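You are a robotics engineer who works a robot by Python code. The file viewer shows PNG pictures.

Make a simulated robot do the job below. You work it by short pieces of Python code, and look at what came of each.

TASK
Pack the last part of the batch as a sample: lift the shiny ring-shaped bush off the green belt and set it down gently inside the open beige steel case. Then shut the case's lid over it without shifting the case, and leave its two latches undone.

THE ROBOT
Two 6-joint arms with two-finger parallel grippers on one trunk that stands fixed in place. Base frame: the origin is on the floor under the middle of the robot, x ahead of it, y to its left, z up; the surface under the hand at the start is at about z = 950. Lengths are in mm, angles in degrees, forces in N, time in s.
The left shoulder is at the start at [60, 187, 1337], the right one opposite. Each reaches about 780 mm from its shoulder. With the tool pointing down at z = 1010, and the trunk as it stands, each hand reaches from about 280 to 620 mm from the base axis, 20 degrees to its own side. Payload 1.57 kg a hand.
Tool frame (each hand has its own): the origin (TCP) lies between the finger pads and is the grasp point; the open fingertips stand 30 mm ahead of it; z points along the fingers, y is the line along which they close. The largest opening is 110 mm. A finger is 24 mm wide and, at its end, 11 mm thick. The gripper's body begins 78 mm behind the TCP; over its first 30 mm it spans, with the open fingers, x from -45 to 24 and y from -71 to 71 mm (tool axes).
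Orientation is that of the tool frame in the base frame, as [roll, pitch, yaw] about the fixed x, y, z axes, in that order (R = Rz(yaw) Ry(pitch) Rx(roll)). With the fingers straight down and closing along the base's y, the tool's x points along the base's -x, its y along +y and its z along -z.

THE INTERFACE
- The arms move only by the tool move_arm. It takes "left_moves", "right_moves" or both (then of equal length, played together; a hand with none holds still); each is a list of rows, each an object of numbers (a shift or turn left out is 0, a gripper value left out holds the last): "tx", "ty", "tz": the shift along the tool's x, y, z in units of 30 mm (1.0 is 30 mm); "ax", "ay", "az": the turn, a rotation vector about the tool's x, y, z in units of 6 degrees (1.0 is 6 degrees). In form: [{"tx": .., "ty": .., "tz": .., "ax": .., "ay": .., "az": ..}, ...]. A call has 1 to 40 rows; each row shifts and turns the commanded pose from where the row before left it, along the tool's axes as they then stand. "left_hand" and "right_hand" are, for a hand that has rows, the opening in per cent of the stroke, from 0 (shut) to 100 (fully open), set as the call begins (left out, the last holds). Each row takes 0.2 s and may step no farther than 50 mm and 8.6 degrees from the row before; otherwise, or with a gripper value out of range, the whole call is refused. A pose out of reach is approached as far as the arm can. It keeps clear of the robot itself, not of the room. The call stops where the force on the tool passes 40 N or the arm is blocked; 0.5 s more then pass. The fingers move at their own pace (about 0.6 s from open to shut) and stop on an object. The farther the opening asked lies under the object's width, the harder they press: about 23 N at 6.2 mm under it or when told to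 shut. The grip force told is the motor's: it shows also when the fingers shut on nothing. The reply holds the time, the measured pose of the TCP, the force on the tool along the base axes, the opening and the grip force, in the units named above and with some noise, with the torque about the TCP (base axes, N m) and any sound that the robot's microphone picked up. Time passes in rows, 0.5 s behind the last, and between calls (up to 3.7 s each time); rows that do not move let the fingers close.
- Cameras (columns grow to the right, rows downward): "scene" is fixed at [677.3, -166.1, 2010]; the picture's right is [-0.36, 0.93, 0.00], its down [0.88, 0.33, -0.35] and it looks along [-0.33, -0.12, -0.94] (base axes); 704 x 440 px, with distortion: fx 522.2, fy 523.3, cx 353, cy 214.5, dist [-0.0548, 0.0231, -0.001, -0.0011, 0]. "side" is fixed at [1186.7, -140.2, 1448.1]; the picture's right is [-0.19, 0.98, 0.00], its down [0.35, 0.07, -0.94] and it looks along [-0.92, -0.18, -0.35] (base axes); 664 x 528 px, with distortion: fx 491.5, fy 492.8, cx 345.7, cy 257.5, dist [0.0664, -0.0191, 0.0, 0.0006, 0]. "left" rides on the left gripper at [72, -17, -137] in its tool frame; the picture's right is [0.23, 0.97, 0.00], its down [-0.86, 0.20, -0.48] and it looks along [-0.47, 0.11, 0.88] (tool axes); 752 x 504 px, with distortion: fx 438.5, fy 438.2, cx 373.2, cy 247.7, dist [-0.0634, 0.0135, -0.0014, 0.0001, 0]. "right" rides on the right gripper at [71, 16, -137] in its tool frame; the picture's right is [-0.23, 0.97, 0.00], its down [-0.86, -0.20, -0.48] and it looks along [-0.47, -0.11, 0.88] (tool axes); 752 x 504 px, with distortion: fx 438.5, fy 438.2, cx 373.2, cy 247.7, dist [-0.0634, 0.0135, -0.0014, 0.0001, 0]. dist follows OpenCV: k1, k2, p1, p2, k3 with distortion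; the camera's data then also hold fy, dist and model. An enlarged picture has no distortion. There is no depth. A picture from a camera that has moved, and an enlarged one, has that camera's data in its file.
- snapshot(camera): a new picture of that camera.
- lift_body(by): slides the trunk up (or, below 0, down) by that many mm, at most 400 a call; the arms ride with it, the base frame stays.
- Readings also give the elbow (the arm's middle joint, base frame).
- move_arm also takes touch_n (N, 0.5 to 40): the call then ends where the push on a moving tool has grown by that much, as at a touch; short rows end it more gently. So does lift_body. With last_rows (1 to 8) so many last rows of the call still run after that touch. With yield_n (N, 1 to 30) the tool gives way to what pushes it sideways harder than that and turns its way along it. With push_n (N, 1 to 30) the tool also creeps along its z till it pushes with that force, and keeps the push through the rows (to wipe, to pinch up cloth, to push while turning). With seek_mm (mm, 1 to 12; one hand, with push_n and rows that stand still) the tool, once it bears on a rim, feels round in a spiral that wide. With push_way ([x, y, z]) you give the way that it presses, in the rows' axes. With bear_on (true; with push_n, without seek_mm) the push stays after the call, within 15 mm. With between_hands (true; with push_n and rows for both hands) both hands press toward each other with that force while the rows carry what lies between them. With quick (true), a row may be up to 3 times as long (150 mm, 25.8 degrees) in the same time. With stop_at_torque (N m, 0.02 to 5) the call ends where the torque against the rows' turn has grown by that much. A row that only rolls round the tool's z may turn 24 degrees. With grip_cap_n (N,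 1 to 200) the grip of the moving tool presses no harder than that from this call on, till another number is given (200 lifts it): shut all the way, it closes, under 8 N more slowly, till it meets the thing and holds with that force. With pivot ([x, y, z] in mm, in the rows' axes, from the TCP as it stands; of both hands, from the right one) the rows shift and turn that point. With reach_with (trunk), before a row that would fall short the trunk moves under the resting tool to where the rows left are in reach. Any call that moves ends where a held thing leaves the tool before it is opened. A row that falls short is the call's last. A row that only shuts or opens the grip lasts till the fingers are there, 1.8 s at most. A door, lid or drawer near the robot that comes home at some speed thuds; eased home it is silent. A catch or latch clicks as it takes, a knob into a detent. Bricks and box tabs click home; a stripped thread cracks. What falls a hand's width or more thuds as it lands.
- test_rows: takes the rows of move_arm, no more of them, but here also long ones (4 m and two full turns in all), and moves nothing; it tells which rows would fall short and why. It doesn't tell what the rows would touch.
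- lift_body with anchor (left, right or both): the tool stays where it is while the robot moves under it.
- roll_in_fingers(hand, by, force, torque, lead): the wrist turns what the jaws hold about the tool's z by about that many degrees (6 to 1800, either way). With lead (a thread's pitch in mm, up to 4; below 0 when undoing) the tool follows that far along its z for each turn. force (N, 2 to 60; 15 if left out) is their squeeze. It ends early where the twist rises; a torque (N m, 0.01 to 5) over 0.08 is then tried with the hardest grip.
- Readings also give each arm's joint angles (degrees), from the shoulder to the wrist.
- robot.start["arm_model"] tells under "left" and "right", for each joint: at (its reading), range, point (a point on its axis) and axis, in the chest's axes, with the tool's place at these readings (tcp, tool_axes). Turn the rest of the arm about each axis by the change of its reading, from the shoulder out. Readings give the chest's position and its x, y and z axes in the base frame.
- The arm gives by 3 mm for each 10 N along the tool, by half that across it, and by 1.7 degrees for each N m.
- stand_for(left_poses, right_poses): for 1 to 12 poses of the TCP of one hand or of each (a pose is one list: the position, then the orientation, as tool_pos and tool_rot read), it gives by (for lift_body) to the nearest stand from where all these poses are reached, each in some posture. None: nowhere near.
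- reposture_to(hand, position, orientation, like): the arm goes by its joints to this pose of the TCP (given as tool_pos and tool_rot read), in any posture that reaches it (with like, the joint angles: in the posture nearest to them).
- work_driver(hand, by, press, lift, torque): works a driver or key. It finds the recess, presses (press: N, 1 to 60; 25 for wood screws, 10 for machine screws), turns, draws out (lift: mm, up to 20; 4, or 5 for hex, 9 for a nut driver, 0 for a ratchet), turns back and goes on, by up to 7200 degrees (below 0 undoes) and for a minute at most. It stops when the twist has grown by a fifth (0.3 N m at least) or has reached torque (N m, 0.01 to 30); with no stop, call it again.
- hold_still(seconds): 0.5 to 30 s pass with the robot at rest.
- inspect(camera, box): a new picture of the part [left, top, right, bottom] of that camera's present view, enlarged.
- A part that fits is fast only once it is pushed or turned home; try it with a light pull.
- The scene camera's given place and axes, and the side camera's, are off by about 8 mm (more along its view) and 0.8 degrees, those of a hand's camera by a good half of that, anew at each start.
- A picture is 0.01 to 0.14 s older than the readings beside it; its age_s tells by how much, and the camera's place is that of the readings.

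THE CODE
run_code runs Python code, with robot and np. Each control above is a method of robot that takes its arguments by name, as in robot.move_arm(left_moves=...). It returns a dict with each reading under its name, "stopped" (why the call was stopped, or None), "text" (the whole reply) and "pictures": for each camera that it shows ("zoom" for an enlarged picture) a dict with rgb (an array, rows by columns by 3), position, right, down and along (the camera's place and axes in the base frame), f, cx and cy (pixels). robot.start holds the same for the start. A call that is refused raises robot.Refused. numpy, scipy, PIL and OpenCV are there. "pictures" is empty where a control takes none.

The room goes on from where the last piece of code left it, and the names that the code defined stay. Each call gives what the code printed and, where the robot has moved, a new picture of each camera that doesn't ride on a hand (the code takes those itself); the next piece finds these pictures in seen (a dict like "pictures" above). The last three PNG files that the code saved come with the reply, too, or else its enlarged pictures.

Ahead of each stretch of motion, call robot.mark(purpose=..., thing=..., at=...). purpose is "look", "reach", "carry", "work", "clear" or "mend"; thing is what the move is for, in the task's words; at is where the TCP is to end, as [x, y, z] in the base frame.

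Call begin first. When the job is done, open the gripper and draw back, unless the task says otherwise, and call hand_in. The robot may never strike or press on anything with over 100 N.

Request:
begin()

```text
The code runs in /workdir/runs/start0.
time: 0.0
left_tool_pos: [406.5, -8.3, 1339.8]
left_tool_rot: [179.9, 0.1, 179.9]
left_wrist_force: [-0.3, 0.4, 0.1]
left_moment: [-0.01, 0.03, -0.01]
left_finger_gap: 109.9
left_grip_force: 0.1
left_joint angles: [-29.3, 23.2, 0.0, 75.2, 0.0, 81.7, 29.3]
left_elbow: [185.6, 118.1, 1585.2]
right_tool_pos: [262.6, -355.5, 1414.5]
right_tool_rot: [-180.0, 0.0, -180.0]
right_wrist_force: [-0.4, -0.4, 0.0]
right_moment: [-0.01, 0.0, 0.02]
right_finger_gap: 109.8
right_grip_force: 0.1
right_joint angles: [39.6, -4.4, 0.0, 94.4, 0.0, 90.0, -39.6]
right_elbow: [71.8, -194.2, 1623.7]
trunk travel left (down, up): [-865.0, 125.0]
chest position: [-0.0, -0.6, 1336.8]
chest axes: [[1.0, 0.0, -0.0006], [0.0, 1.0, 0.0009], [0.0006, -0.0009, 1.0]]
at 0 s; pictures: scene, side
```

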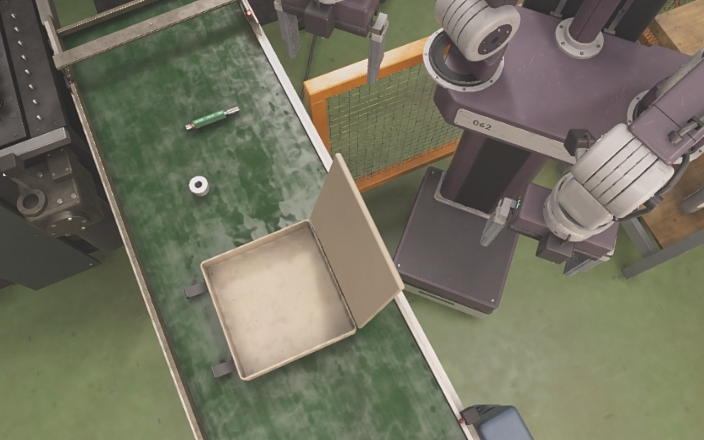

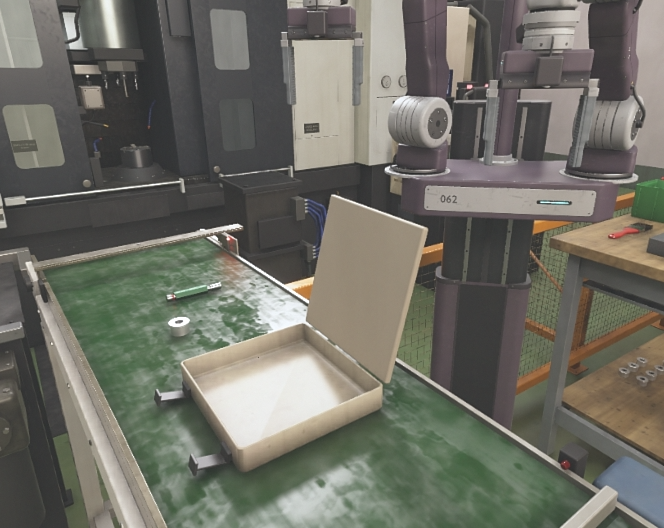

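```python
import numpy as np, cv2
from PIL import Image
print(robot.start.keys())
print(robot.start['arm_model'])
for k,v in robot.start['pictures'].items():
    print(k,{a:b for a,b in v.items() if a!='rgb'})
z1=robot.inspect(camera='scene',box=[160,130,430,400])
z2=robot.inspect(camera='side',box=[140,180,450,490])
z3=robot.inspect(camera='scene',box=[170,160,230,210])
for z in (z1,z2,z3):
    print({a:(b if a!='rgb' else b.shape) for a,b in z['pictures']['zoom'].items()})
```

```text
dict_keys(['stopped', 'text', 'time', 'left_tool_pos', 'left_tool_rot', 'left_wrist_force', 'left_moment', 'left_finger_gap', 'left_grip_force', 'left_joint angles', 'left_elbow', 'right_tool_pos', 'right_tool_rot', 'right_wrist_force', 'right_moment', 'right_finger_gap', 'right_grip_force', 'right_joint angles', 'right_elbow', 'trunk travel left (down, up)', 'chest position', 'chest axes', 'pictures', 'arm_model'])
{'left': {'at': [-29.34, 23.17, 0.0, 75.18, -0.02, 81.67, 29.32], 'range': [[-129.0, 129.0], [-18.0, 155.0], [0.0, 0.0], [2.0, 147.0], [-164.0, 164.0], [-55.0, 115.0], [-172.0, 172.0]], 'point': [[59.3, 188.4, -99.8], [59.2, 188.5, 0.2], [88.6, 172.1, 79.0], [183.8, 118.6, 249.8], [257.4, 77.3, 271.3], [404.8, -5.6, 246.7], [404.8, -5.6, 176.7]], 'axis': [[-0.0006, 0.0009, 1.0], [0.49, 0.8717, -0.0005], [0.0, 0.0, 0.0], [0.49, 0.8717, -0.0005], [-0.8626, 0.485, 0.1442], [0.4901, 0.8717, -0.0001], [-0.0005, 0.0004, 1.0]], 'slides': [False, False, False, False, False, False, False], 'tcp': [404.9, -5.7, 3.7], 'tool_axes': [[-1.0, 0.0005, -0.0005], [0.0005, 1.0, -0.0004], [0.0005, -0.0004, -1.0]]}, 'right': {'at': [39.59, -4.41, 0.0, 94.43, 0.0, 89.98, -39.58], 'range': [[-129.0, 129.0], [-18.0, 155.0], [0.0, 0.0], [2.0, 147.0], [-164.0, 164.0], [-55.0, 115.0], [-172.0, 172.0]],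 'point': [[59.3, -186.3, -99.5], [59.2, -186.2, 0.5], [54.1, -181.9, 86.0], [67.8, -193.2, 287.9], [129.8, -244.4, 321.4], [261.5, -353.3, 321.5], [261.5, -353.4, 251.5]], 'axis': [[0.0006, -0.0009, -1.0], [0.6373, 0.7706, -0.0003], [0.0, 0.0, 0.0], [0.6373, 0.7706, -0.0003], [0.7706, -0.6373, 0.0007], [0.6373, 0.7706, -0.0004], [0.0006, -0.001, -1.0]], 'slides': [False, False, False, False, False, False, False], 'tcp': [261.6, -353.5, 78.5], 'tool_axes': [[-1.0, 0.0002, -0.0006], [0.0002, 1.0, -0.001], [0.0006, -0.001, -1.0]]}}
scene {'position': array([ 677.3, -166.1, 2010. ]), 'right': array([-0.3567,  0.9342,  0.    ]), 'down': array([ 0.8752,  0.3342, -0.3496]), 'along': array([-0.3266, -0.1247, -0.9369]), 'f': 522.2, 'cx': 353.0, 'cy': 214.5, 'fy': 523.3, 'dist': array([-0.0548,  0.0231, -0.001 , -0.0011,  0.    ]), 'model': 'radial', 'age_s': 0.045}
right {'position': array([ 193. , -339.1, 1551.2]), 'right': array([ 2.259e-01,  9.741e-01, -4.000e-04]), 'down': array([ 0.8562, -0.1983,  0.4773]), 'along': array([ 0.4648, -0.1081, -0.8788]), 'f': 438.5, 'cx': 373.2, 'cy': 247.7, 'fy': 438.2, 'dist': array([-0.0634,  0.0135, -0.0014,  0.0001,  0.    ]), 'model': 'radial', 'age_s': 0.029}
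left {'position': array([ 334.2,  -25.7, 1475.7]), 'right': array([-0.2269,  0.9739,  0.0021]), 'down': array([0.8558, 0.1983, 0.4778]), 'along': array([ 0.465 ,  0.1103, -0.8784]), 'f': 438.5, 'cx': 373.2, 'cy': 247.7, 'fy': 438.2, 'dist': array([-0.0634,  0.0135, -0.0014,  0.0001,  0.    ]), 'model': 'radial', 'age_s': 0.048}
side {'position': array([1186.7, -140.2, 1448.1]), 'right': array([-0.1876,  0.9822,  0.    ]), 'down': array([ 0.3463,  0.0661, -0.9358]), 'along': array([-0.9192, -0.1755, -0.3525]), 'f': 491.5, 'cx': 345.7, 'cy': 257.5, 'fy': 492.8, 'dist': array([ 0.0664, -0.0191,  0.    ,  0.0006,  0.    ]), 'model': 'radial', 'age_s': 0.03}
{'position': array([ 677.3, -166.1, 2010. ]), 'right': array([-0.3567,  0.9342,  0.    ]), 'down': array([ 0.8752,  0.3342, -0.3496]), 'along': array([-0.3266, -0.1247, -0.9369]), 'f': 845.9, 'cx': 447.2, 'cy': 137.4, 'age_s': 0.045, 'rgb': (442, 704, 3)}
{'position': array([1186.7, -140.2, 1448.1]), 'right': array([-0.1876,  0.9822,  0.    ]), 'down': array([ 0.3463,  0.0661, -0.9358]), 'along': array([-0.9192, -0.1755, -0.3525]), 'f': 841.4, 'cx': 417.1, 'cy': 131.9, 'age_s': 0.03, 'rgb': (524, 664, 3)}
{'position': array([ 677.3, -166.1, 2010. ]), 'right': array([-0.3567,  0.9342,  0.    ]), 'down': array([ 0.8752,  0.3342, -0.3496]), 'along': array([-0.3266, -0.1247, -0.9369]), 'f': 4595.4, 'cx': 1704.0, 'cy': 480.5, 'age_s': 0.045, 'rgb': (442, 704, 3)}
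at 0 s; pictures: 002_zoom.png, 003_zoom.png, 004_zoom.png
```

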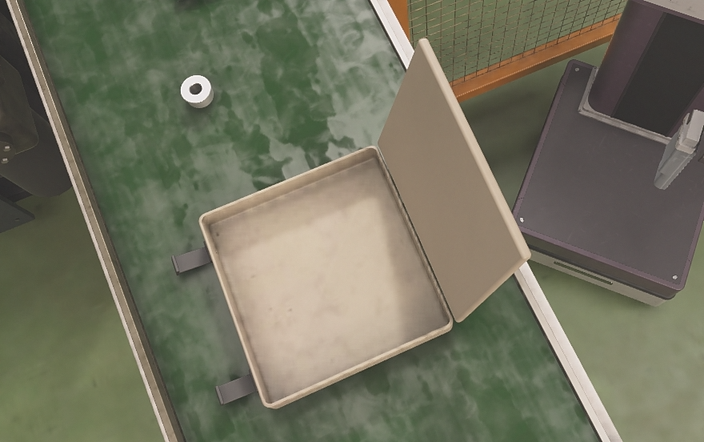

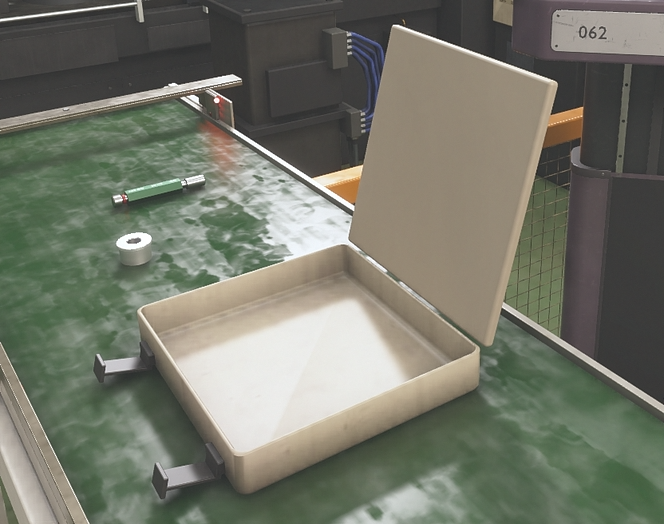

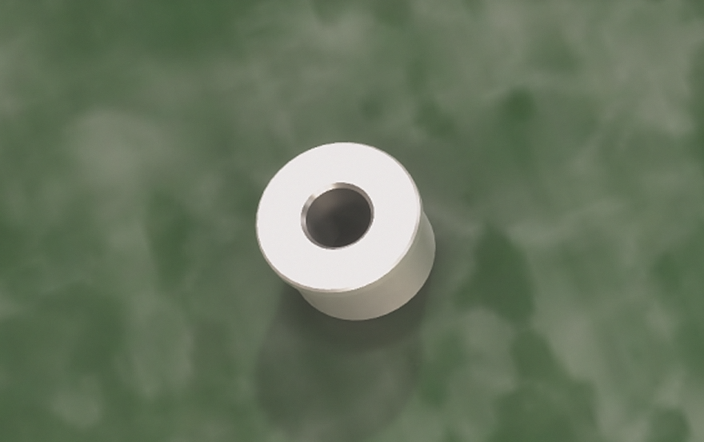

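```python
S0=robot.start['pictures']
Z1=z1['pictures']['zoom'];Z2=z2['pictures']['zoom'];Z3=z3['pictures']['zoom']
Image.fromarray(S0['left']['rgb']).save('l.png');Image.fromarray(S0['right']['rgb']).save('r.png')
z4=robot.inspect(camera='side',box=[150,300,210,350]);Z4=z4['pictures']['zoom']
Image.fromarray(Z4['rgb']).save('z4.png')
```

```text
at 0 s; pictures: l.png, r.png, z4.png
```

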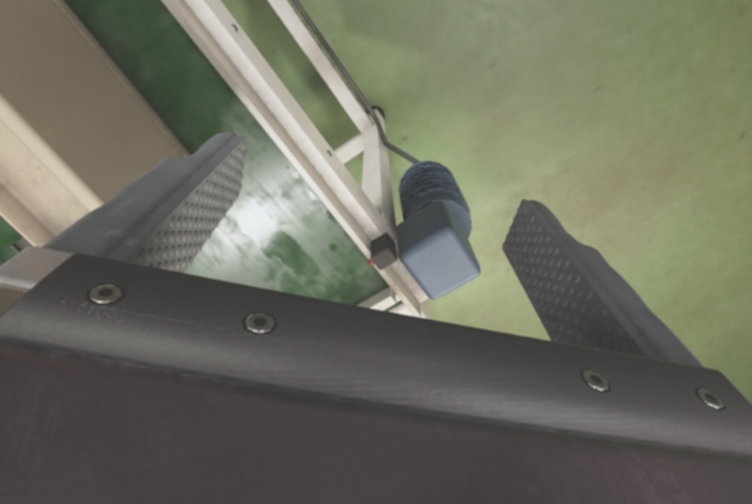

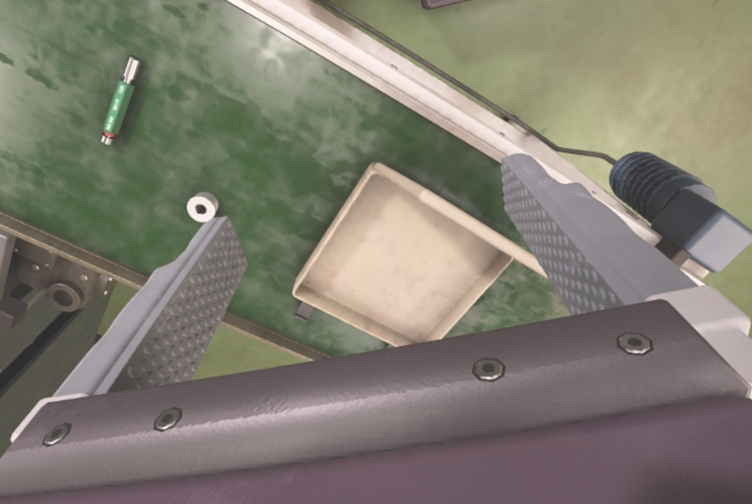

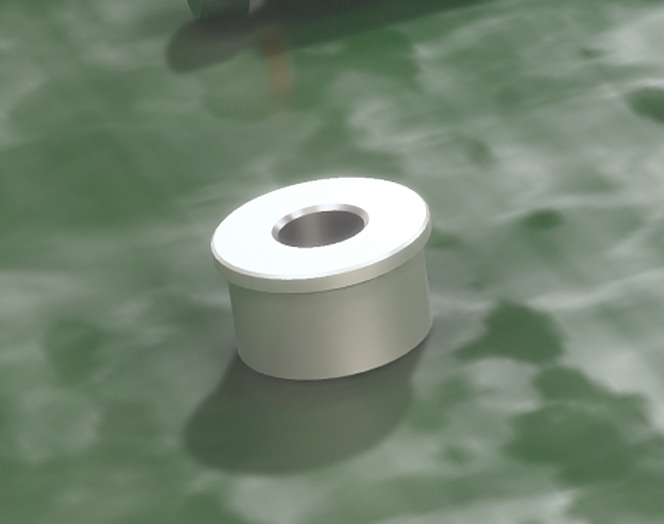

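```python
def zoom(cam,box):
    return robot.inspect(camera=cam,box=box)['pictures']['zoom']
def ray(P,u,v):
    fx=P['f'];fy=P.get('fy',fx)
    if 'dist' in P and P['dist'] is not None:
        K=np.array([[fx,0,P['cx']],[0,fy,P['cy']],[0,0,1.]])
        x,y=cv2.undistortPoints(np.array([[[u,v]]],float),K,np.array(P['dist'],float))[0,0]
    else: x=(u-P['cx'])/fx;y=(v-P['cy'])/fy
    d=np.array(P['along'])+x*np.array(P['right'])+y*np.array(P['down'])
    return np.array(P['position'],float),d/np.linalg.norm(d)
def tri(*obs):
    A=np.zeros((3,3));b=np.zeros(3);R=[ray(*o) for o in obs]
    for o,d in R:
        M=np.eye(3)-np.outer(d,d);A+=M;b+=M@o
    p=np.linalg.solve(A,b)
    return p,[round(float(np.linalg.norm(np.cross(p-o,d))),1) for o,d in R]
def onz(P,u,v,z):
    o,d=ray(P,u,v);return o+d*(z-o[2])/d[2]
def proj(P,p):
    q=np.array(p,float)-P['position'];z=q@P['along'];x=q@P['right']/z;y=q@P['down']/z
    if 'dist' in P:
        k1,k2,p1,p2,k3=P['dist'];r2=x*x+y*y;s=1+k1*r2+k2*r2*r2
        x,y=x*s+2*p1*x*y+p2*(r2+2*x*x),y*s+p1*(r2+2*y*y)+2*p2*x*y
    return np.array([P['cx']+P['f']*x,P['cy']+P.get('fy',P['f'])*y])
def save(P,n,s=1):
    im=Image.fromarray(P['rgb'])
    if s!=1: im=im.resize((int(im.width*s),int(im.height*s)),Image.LANCZOS)
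    im.save(n)
Z5=zoom('right',[270,140,570,360]);Z6=zoom('right',[170,180,240,235])
Z7=zoom('scene',[180,140,420,390])
save(Z5,'a.png',2);save(Z6,'b.png');save(Z7,'c.png',2)
```

```text
at 0 s; pictures: a.png, b.png, c.png
```

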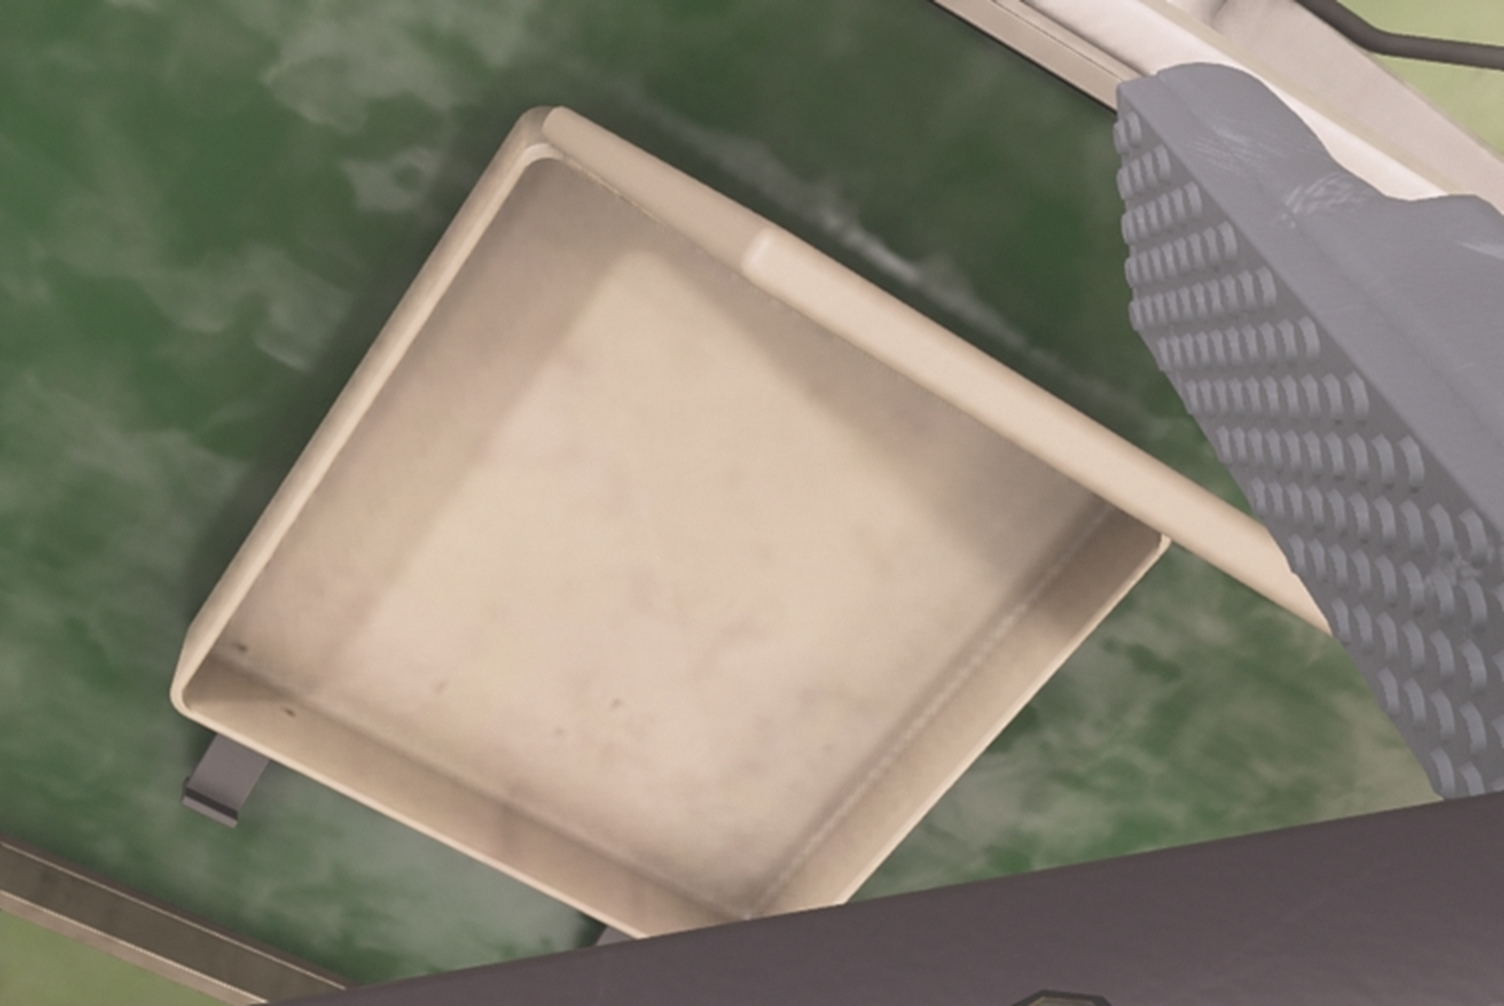

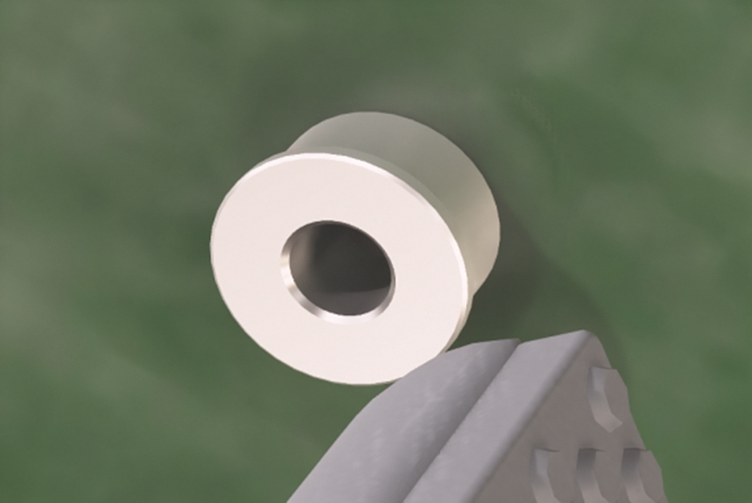

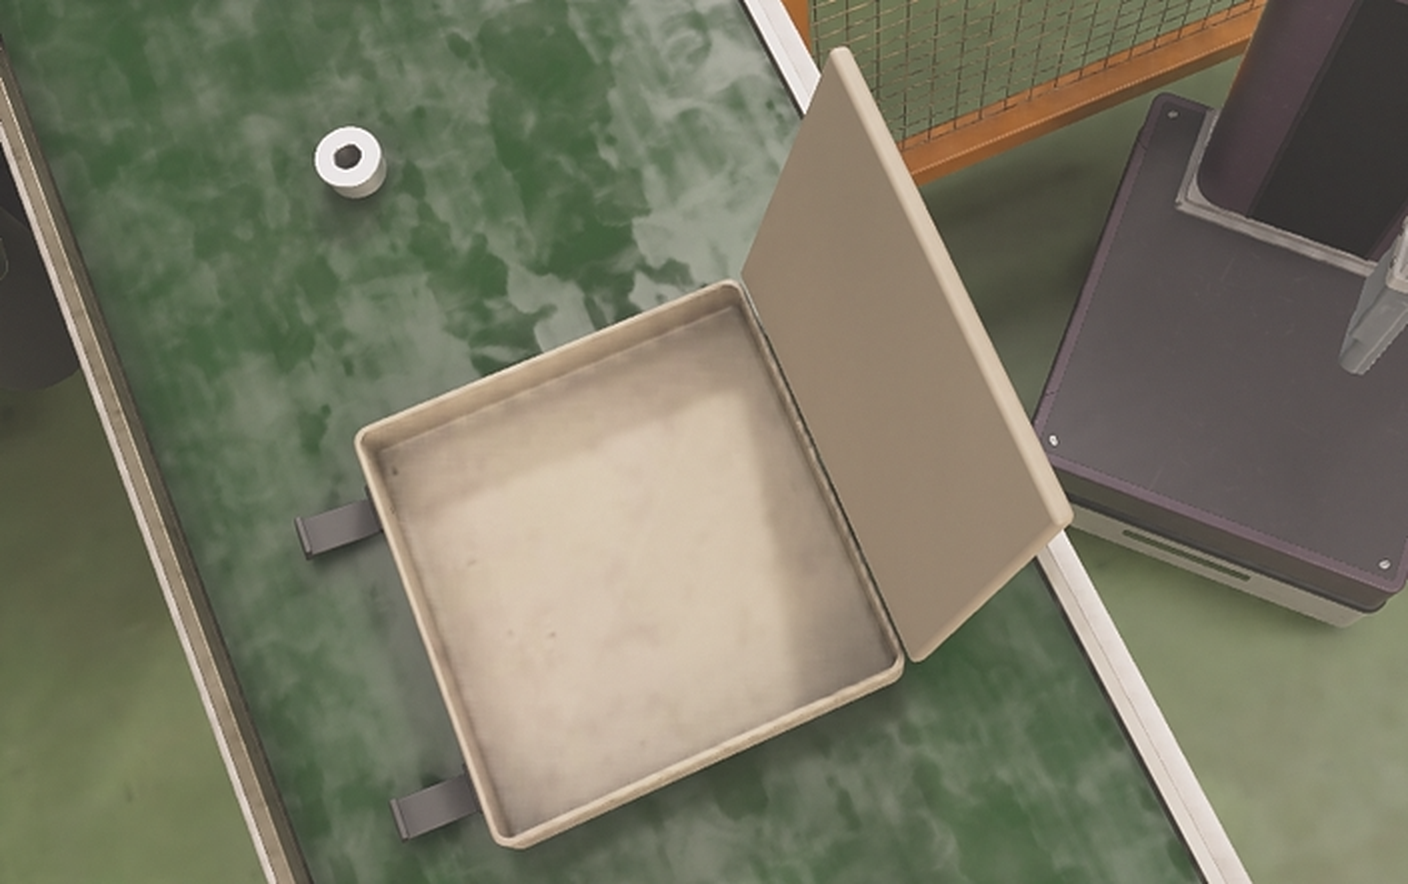

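```python
save(Z2,'a.png',2)
Z8=zoom('side',[340,340,420,420]);save(Z8,'b.png')
Z9=zoom('side',[320,180,440,260]);save(Z9,'c.png')
print('bush top',tri((Z3,338,215),(Z4,321,226),(Z6,339,270)))
print(tri((Z3,338,215),(Z4,321,226)),tri((Z3,338,215),(Z6,339,270)),tri((Z4,321,226),(Z6,339,270)))
```

```text
bush top (array([ 376.48256848, -637.38153681,  978.38151266]), [4.8, 2.7, 3.2])
(array([ 369.85531343, -642.3881034 ,  971.7621711 ]), [1.3, 1.3]) (array([ 375.95721513, -633.02295129,  989.49556407]), [2.3, 2.3]) (array([ 379.4311918 , -635.8113953 ,  977.52512062]), [0.8, 0.8])
at 0 s; pictures: a.png, b.png, c.png
```

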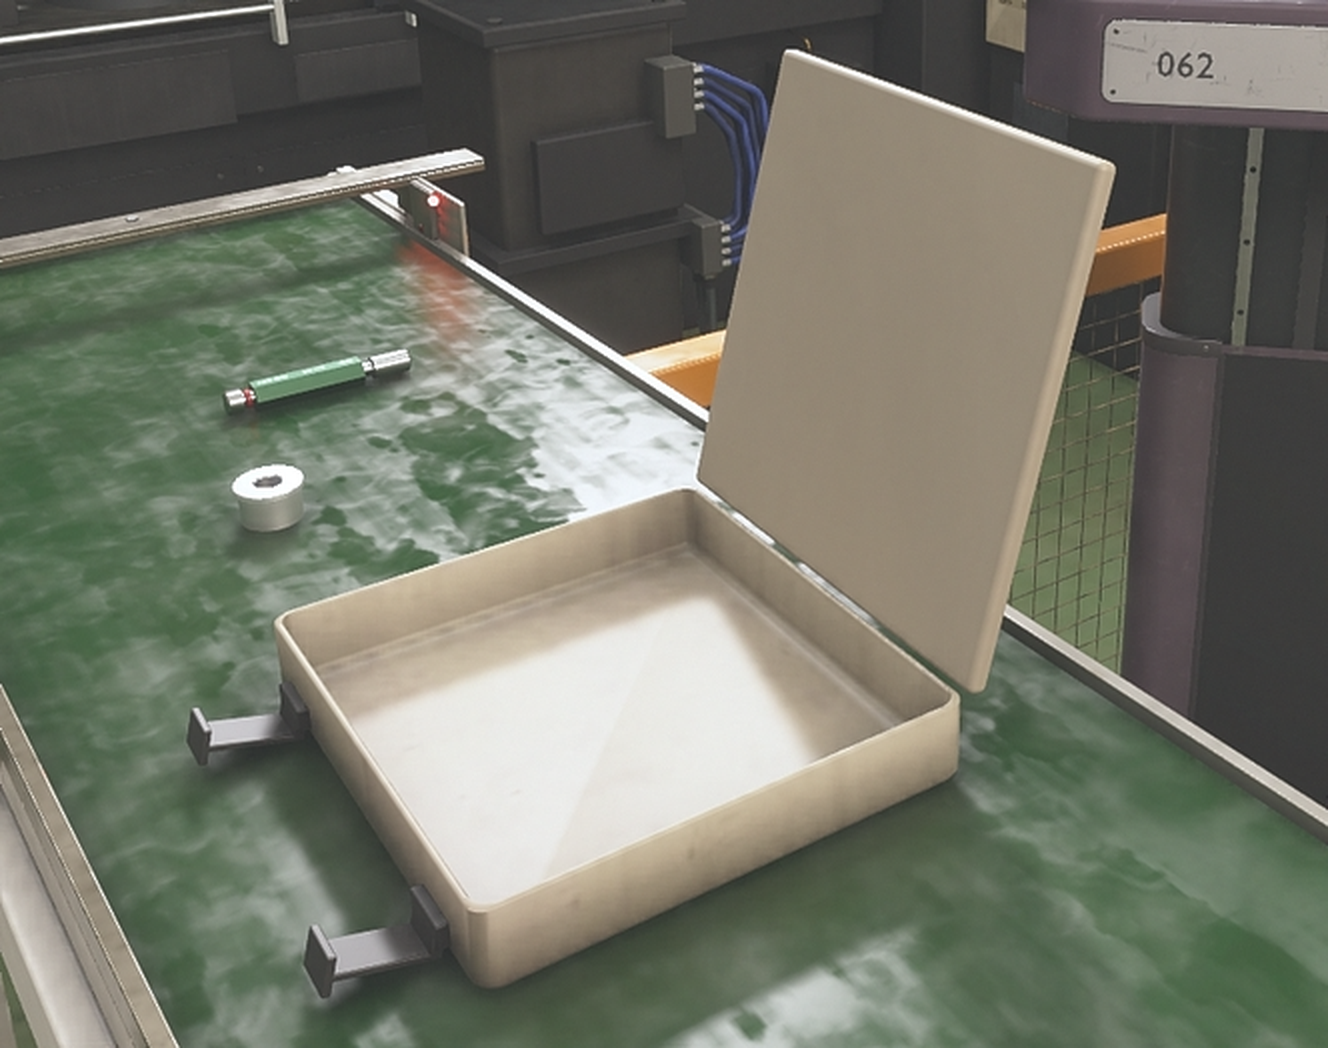

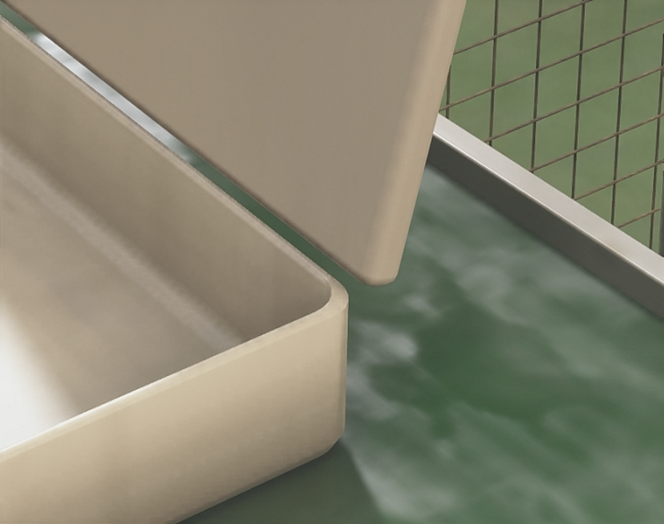

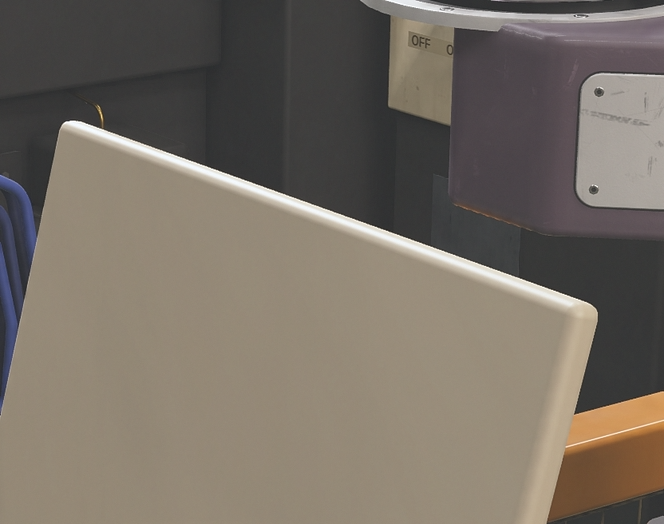

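```python
def h(P,u,v): return (P,(u+.5)/2-.5,(v+.5)/2-.5)
obs={'A':[h(Z7,735,283),h(Z2,690,489),h(Z5,538,147)],
'B':[h(Z7,902,668),h(Z2,956,698),h(Z5,1168,540)],
'C':[h(Z7,358,437),h(Z2,279,620),h(Z5,174,702)],
'D':[h(Z7,506,843),h(Z2,474,910)],
'E':[h(Z7,840,52),h(Z2,793,53),h(Z5,757,250)],
'F':[h(Z7,1066,519),h(Z2,1107,167)],
'G':[h(Z7,916,658),h(Z2,977,690)],
'latch1':[h(Z7,297,520),h(Z2,195,710),h(Z5,184,799)],
'latch1b':[h(Z7,307,558),h(Z2,206,728),h(Z5,236,824)],
'latch2':[h(Z7,393,801),h(Z2,312,928)],
'bush':[(Z3,338,215),(Z4,321,226),(Z6,339,270)]}
pt={}
for k,o in obs.items():
    p,e=tri(*o);pt[k]=p;print(k,p.round(1),e, tri(*o[:2])[0].round(1))
for a,b in ['AB','CD','AC','BD','EF','GF','AE']:
    d=pt[b]-pt[a];print(a,b,np.linalg.norm(d).round(1),np.degrees(np.arctan2(d[1],d[0])).round(1),d.round(1))
```

```text
A [ 372.4 -380.7  996.5] [3.5, 2.8, 2.3] [ 367.5 -382.1  991.7]
B [ 545.9 -210.3  998.6] [2.9, 3.8, 3.2] [ 542.6 -209.5  994.7]
C [ 535.4 -545.7  994.4] [4.3, 3.8, 3.1] [ 530.3 -549.2  987.5]
D [ 702.7 -375.6  986.4] [1.3, 1.3] [ 702.7 -375.6  986.4]
E [ 320.2 -329.5 1237. ] [2.0, 1.8, 2.1] [ 316.9 -329.6 1234.8]
F [ 490.2 -156.2 1233.7] [1.4, 1.4] [ 490.2 -156.2 1233.7]
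G [ 534.7 -202.5  994.7] [4.0, 4.0] [ 534.7 -202.5  994.7]
latch1 [ 588.5 -562.6  976.2] [4.1, 3.6, 2.6] [ 584.4 -566.1  969.9]
latch1b [ 604.3 -547.3  977.8] [2.6, 2.4, 1.2] [ 602.5 -548.9  975. ]
latch2 [ 704.8 -445.4  967.9] [2.5, 2.5] [ 704.8 -445.4  967.9]
bush [ 376.5 -637.4  978.4] [4.8, 2.7, 3.2] [ 369.9 -642.4  971.8]
A B 243.2 44.5 [173.5 170.4   2.1]
C D 238.7 45.5 [167.3 170.1  -8. ]
A C 232.0 -45.3 [ 163.  -165.    -2.1]
B D 228.2 -46.5 [ 156.8 -165.3  -12.2]
E F 242.8 45.6 [170.  173.3  -3.3]
G F 247.5 133.9 [-44.5  46.3 239. ]
A E 251.4 135.6 [-52.2  51.2 240.5]
at 0 s; pictures: none, as the robot has not moved
```

```python
Za=zoom('scene',[265,0,405,90]);Zb=zoom('side',[265,0,385,115]);Zc=zoom('side',[465,10,625,180])
save(Za,'a.png',2);save(Zb,'b.png',2);save(Zc,'c.png',2)
```

```text
at 0 s; pictures: a.png, b.png, c.png
```

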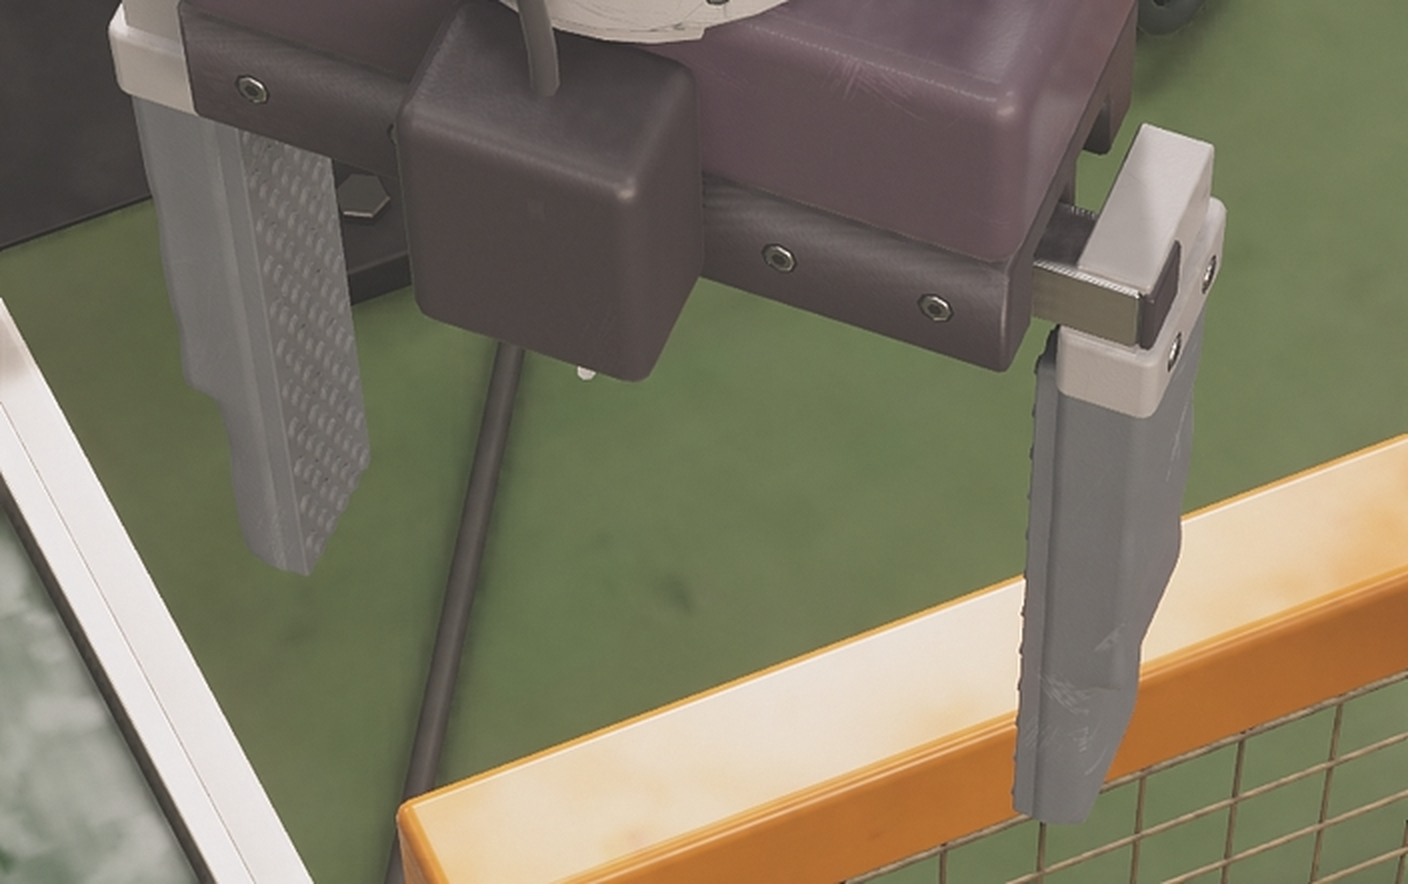

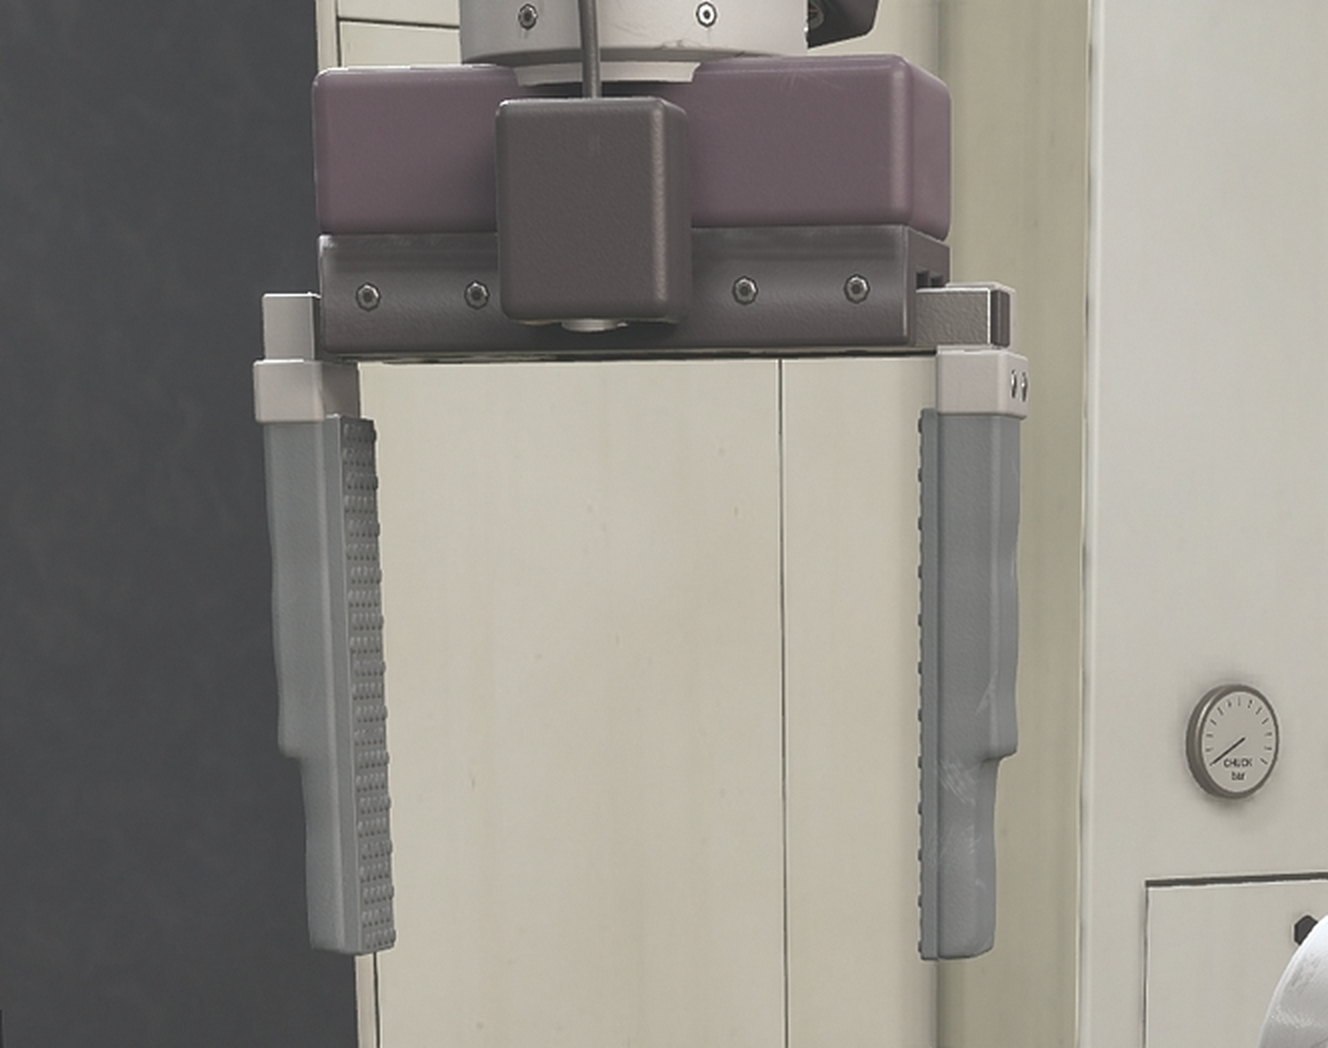

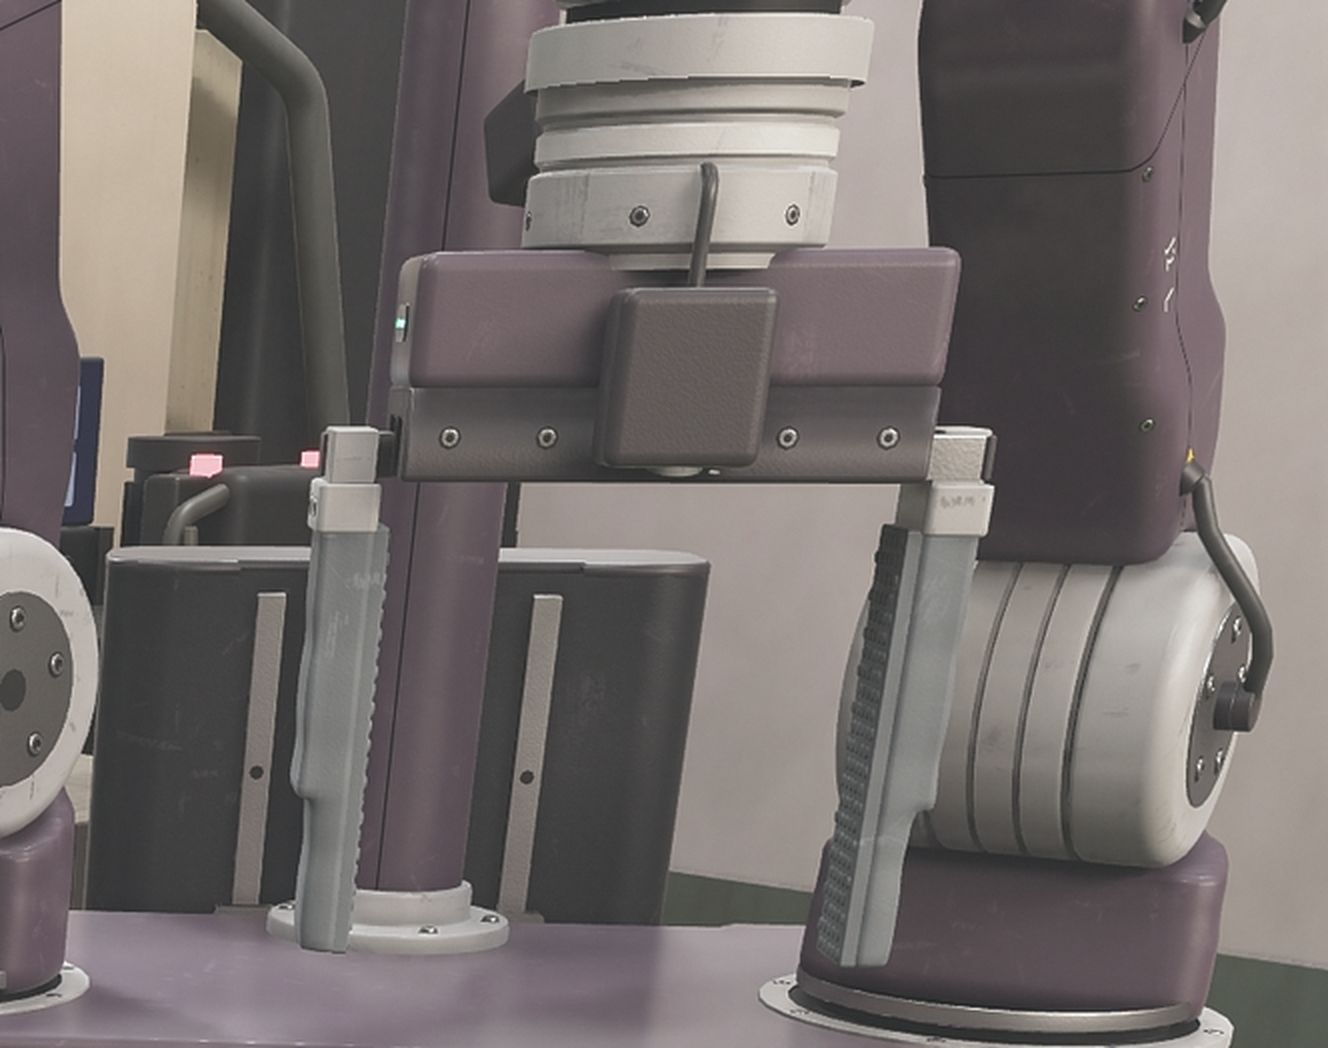

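```python
Zd=zoom('scene',[470,110,690,290]);Ze=zoom('right',[170,190,290,290]);Zf=zoom('right',[470,130,590,230])
save(Zd,'a.png',2);save(Ze,'b.png');save(Zf,'c.png')
```

```text
at 0 s; pictures: a.png, b.png, c.png
```

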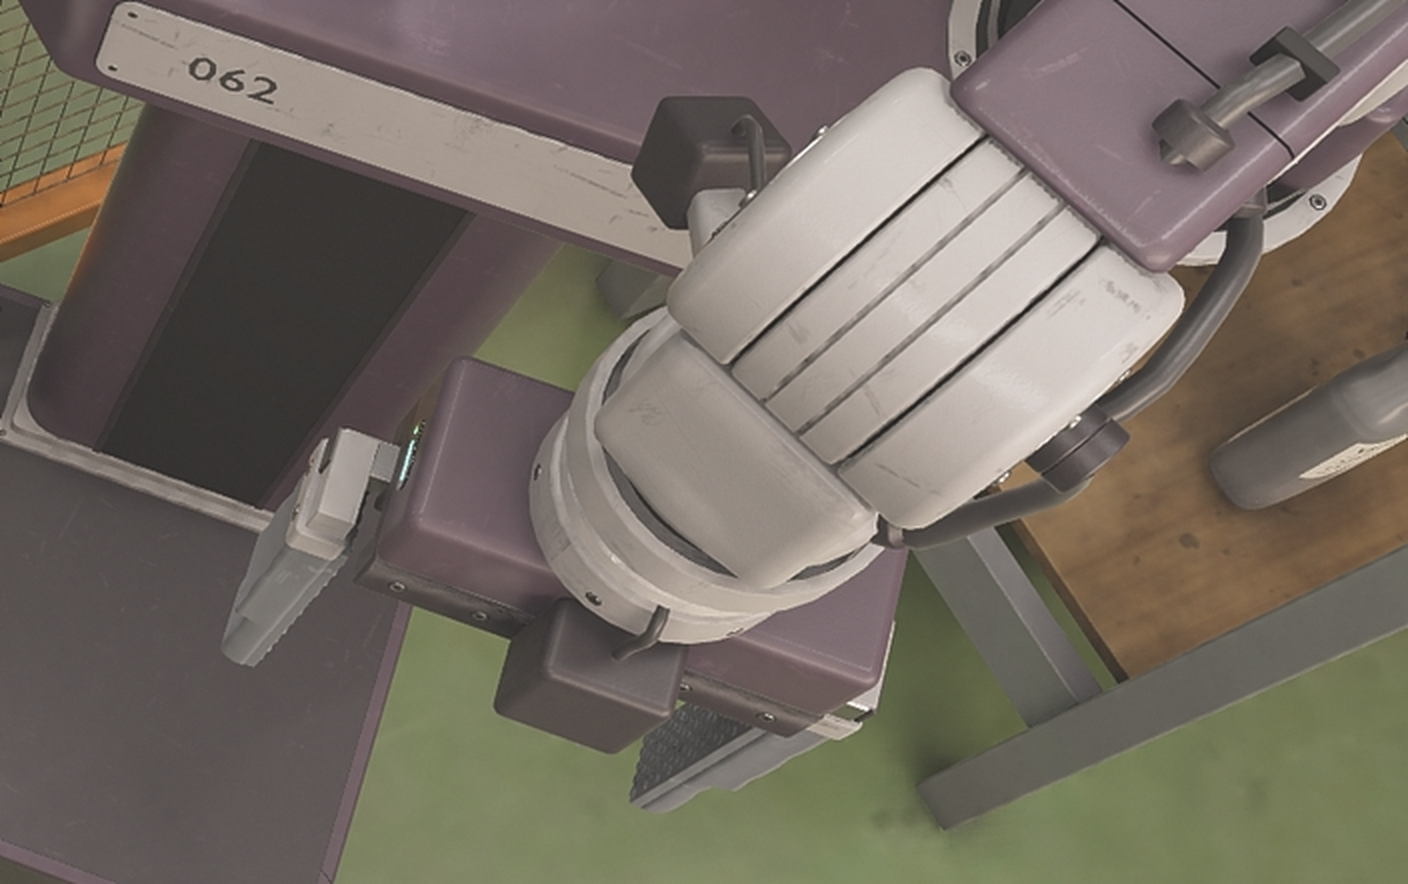

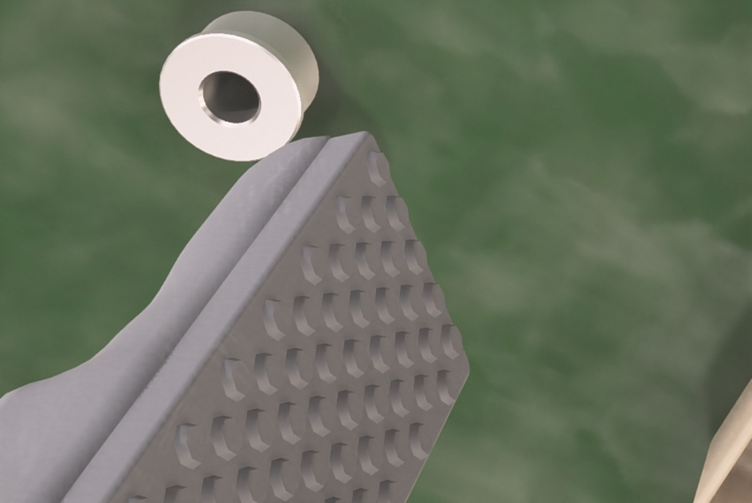

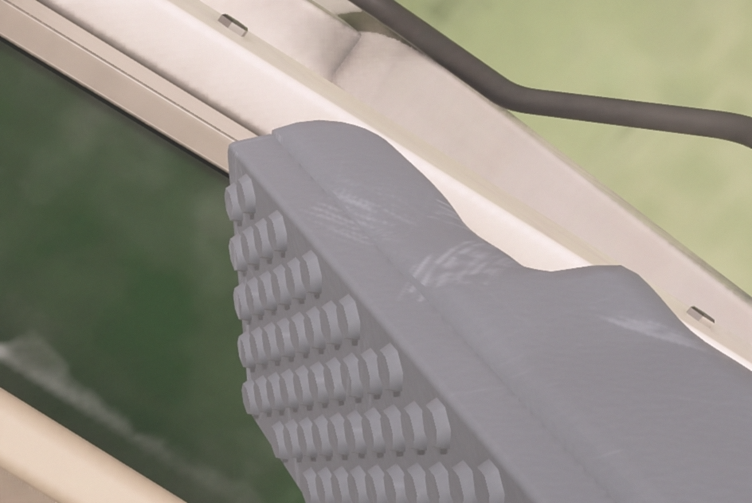

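```python
from scipy.spatial.transform import Rotation as Rot, Slerp
from scipy.optimize import least_squares
def Rm(rpy): return Rot.from_euler('xyz',rpy,degrees=True).as_matrix()
st=robot.start
pR=np.array(st['right_tool_pos']);RR=Rm(st['right_tool_rot']);pL=np.array(st['left_tool_pos']);RL=Rm(st['left_tool_rot'])
for P in (Z1,Z3,Z7,Za,Zd): P['cam']='scene'
for P in (Z2,Z4,Z8,Z9,Zb,Zc): P['cam']='side'
for P in (Z5,Z6,Ze,Zf): P['cam']='right'
tr=lambda x,y:pR+RR@np.array([x,y,30.]);tl=lambda x,y:pL+RL@np.array([x,y,30.])
known=[(h(Za,308,574),tr(-12,-55)),(h(Za,369,463),tr(12,-55)),(h(Za,1015,810),tr(-12,55)),
(h(Zb,361,954),tr(-12,-55)),(h(Zb,394,948),tr(12,-55)),(h(Zb,921,960),tr(-12,55)),
((Ze,367,131),tr(12,-55)),((Ze,469,372),tr(-12,-55)),((Zf,230,143),tr(12,55)),((Zf,246,412),tr(-12,55)),
(h(Zd,254,666),tl(-12,-55)),(h(Zd,629,800),tl(-12,55)),
(h(Zc,346,953),tl(-12,-55)),(h(Zc,840,965),tl(-12,55)),(h(Zc,817,952),tl(12,55))]
cams=['scene','side','right']
CAL={c:np.zeros(6) for c in cams}
def cor(P,cal=None,cam=None):
    c=(cal or CAL)[cam or P['cam']]
    M=np.array([P['right'],P['down'],P['along']],float).T
    M2=M@Rot.from_rotvec(np.radians(c[3:])).as_matrix()
    Q=dict(P);Q['position']=np.array(P['position'])+M@c[:3];Q['right'],Q['down'],Q['along']=M2.T
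    return Q
names=[k for k in obs if k not in('G',)]
def res(x):
    cal={c:x[6*i:6*i+6] for i,c in enumerate(cams)};r=[]
    for c in cams:
        s=np.array([5,5,8,.5,.5,.5])*(0.6 if c=='right' else 1);r+=list(cal[c]/s)
    def e(o,p,s):
        Q=cor(o[0],cal);d=(p-Q['position'])@Q['along']
        return list((proj(Q,p)-np.array(o[1:]))/Q['f']*d/s)
    for o,p in known: r+=e(o,p,0.5 if o[0]['cam']=='right' else 0.8)
    X={k:x[18+3*i:21+3*i] for i,k in enumerate(names)}
    for k in names:
        for o in obs[k]: r+=e(o,X[k],0.4 if k=='bush' else 1.5)
    zs=np.array([X[k][2] for k in 'ABCD']);r+=list((zs-zs.mean())/0.7)
    r.append((X['E'][2]-X['F'][2])/1.)
    return np.array(r)
x0=np.r_[np.zeros(18),np.concatenate([pt[k] for k in names])]
s=least_squares(res,x0);print(s.cost,len(s.fun));print(s.fun.round(1))
CAL={c:s.x[6*i:6*i+6] for i,c in enumerate(cams)};print({k:v.round(2) for k,v in CAL.items()})
for i,k in enumerate(names): pt[k]=s.x[18+3*i:21+3*i];print(k,pt[k].round(1))
for a,b in ['AB','CD','AC','BD','EF','AE','BF']:
    d=pt[b]-pt[a];print(a,b,np.linalg.norm(d).round(1),np.degrees(np.arctan2(d[1],d[0])).round(1),d.round(1))
```

```text
21.314515014322186 107
[-1.2  0.6 -0.1 -0.7  0.9 -0.2 -0.4  0.3  0.3 -0.4  0.3  0.7  0.8 -1.2
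  0.8 -0.7  0.3 -0.6  0.2  0.9  0.5 -1.7 -1.6 -0.4  0.5  0.3  0.7 -0.2
 -1.2 -0.   0.3 -0.7  0.8  0.3 -1.3 -0.8  0.1  0.9  1.1  0.9 -0.4  0.5
  1.3  0.2 -0.5  0.5 -0.6 -1.1 -0.2 -0.4 -0.1 -0.1  0.5  0.2 -0.6 -0.8
 -0.2  1.3  0.8 -0.4  0.1 -0.  -0.5 -0.5  0.4 -0.  -0.6  0.1  0.6 -0.3
 -0.  -0.4 -0.4  0.3  0.6  0.1 -0.1 -0.   0.1 -0.   0.6 -0.3 -0.5  0.1
  0.1  0.2  0.7 -1.6 -0.3  1.1  0.3  1.3  0.4  0.  -0.4 -0.1 -0.   0.9
  0.3 -0.3 -0.6 -0.3 -0.1  0.4 -0.2 -0.1  0. ]
{'scene': array([-6.09,  2.84, -0.74, -0.36,  0.47, -0.1 ]), 'side': array([-1.91,  1.33,  2.56, -0.18,  0.17,  0.34]), 'right': array([ 2.41, -3.64,  3.62, -0.2 ,  0.08, -0.18])}
A [ 376.2 -377.6  992.7]
B [ 549.7 -207.5  993.1]
C [ 539.6 -541.7  992.7]
D [ 710.9 -370.5  992.7]
E [ 323.  -327.  1231.3]
F [ 496.9 -154.3 1231.3]
latch1 [ 592.6 -558.5  974.6]
latch1b [ 608.4 -543.3  976.2]
latch2 [ 712.8 -439.2  974.3]
bush [ 380.8 -633.   976. ]
A B 243.0 44.4 [173.5 170.1   0.4]
C D 242.3 45.0 [171.4 171.3   0. ]
A C 231.6 -45.1 [ 163.4 -164.1   -0. ]
B D 229.3 -45.3 [ 161.3 -163.    -0.4]
E F 245.1 44.8 [173.9 172.7  -0. ]
A E 249.6 136.4 [-53.2  50.6 238.6]
B F 249.7 134.8 [-52.7  53.2 238.2]
at 0 s; pictures: none, as the robot has not moved
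```

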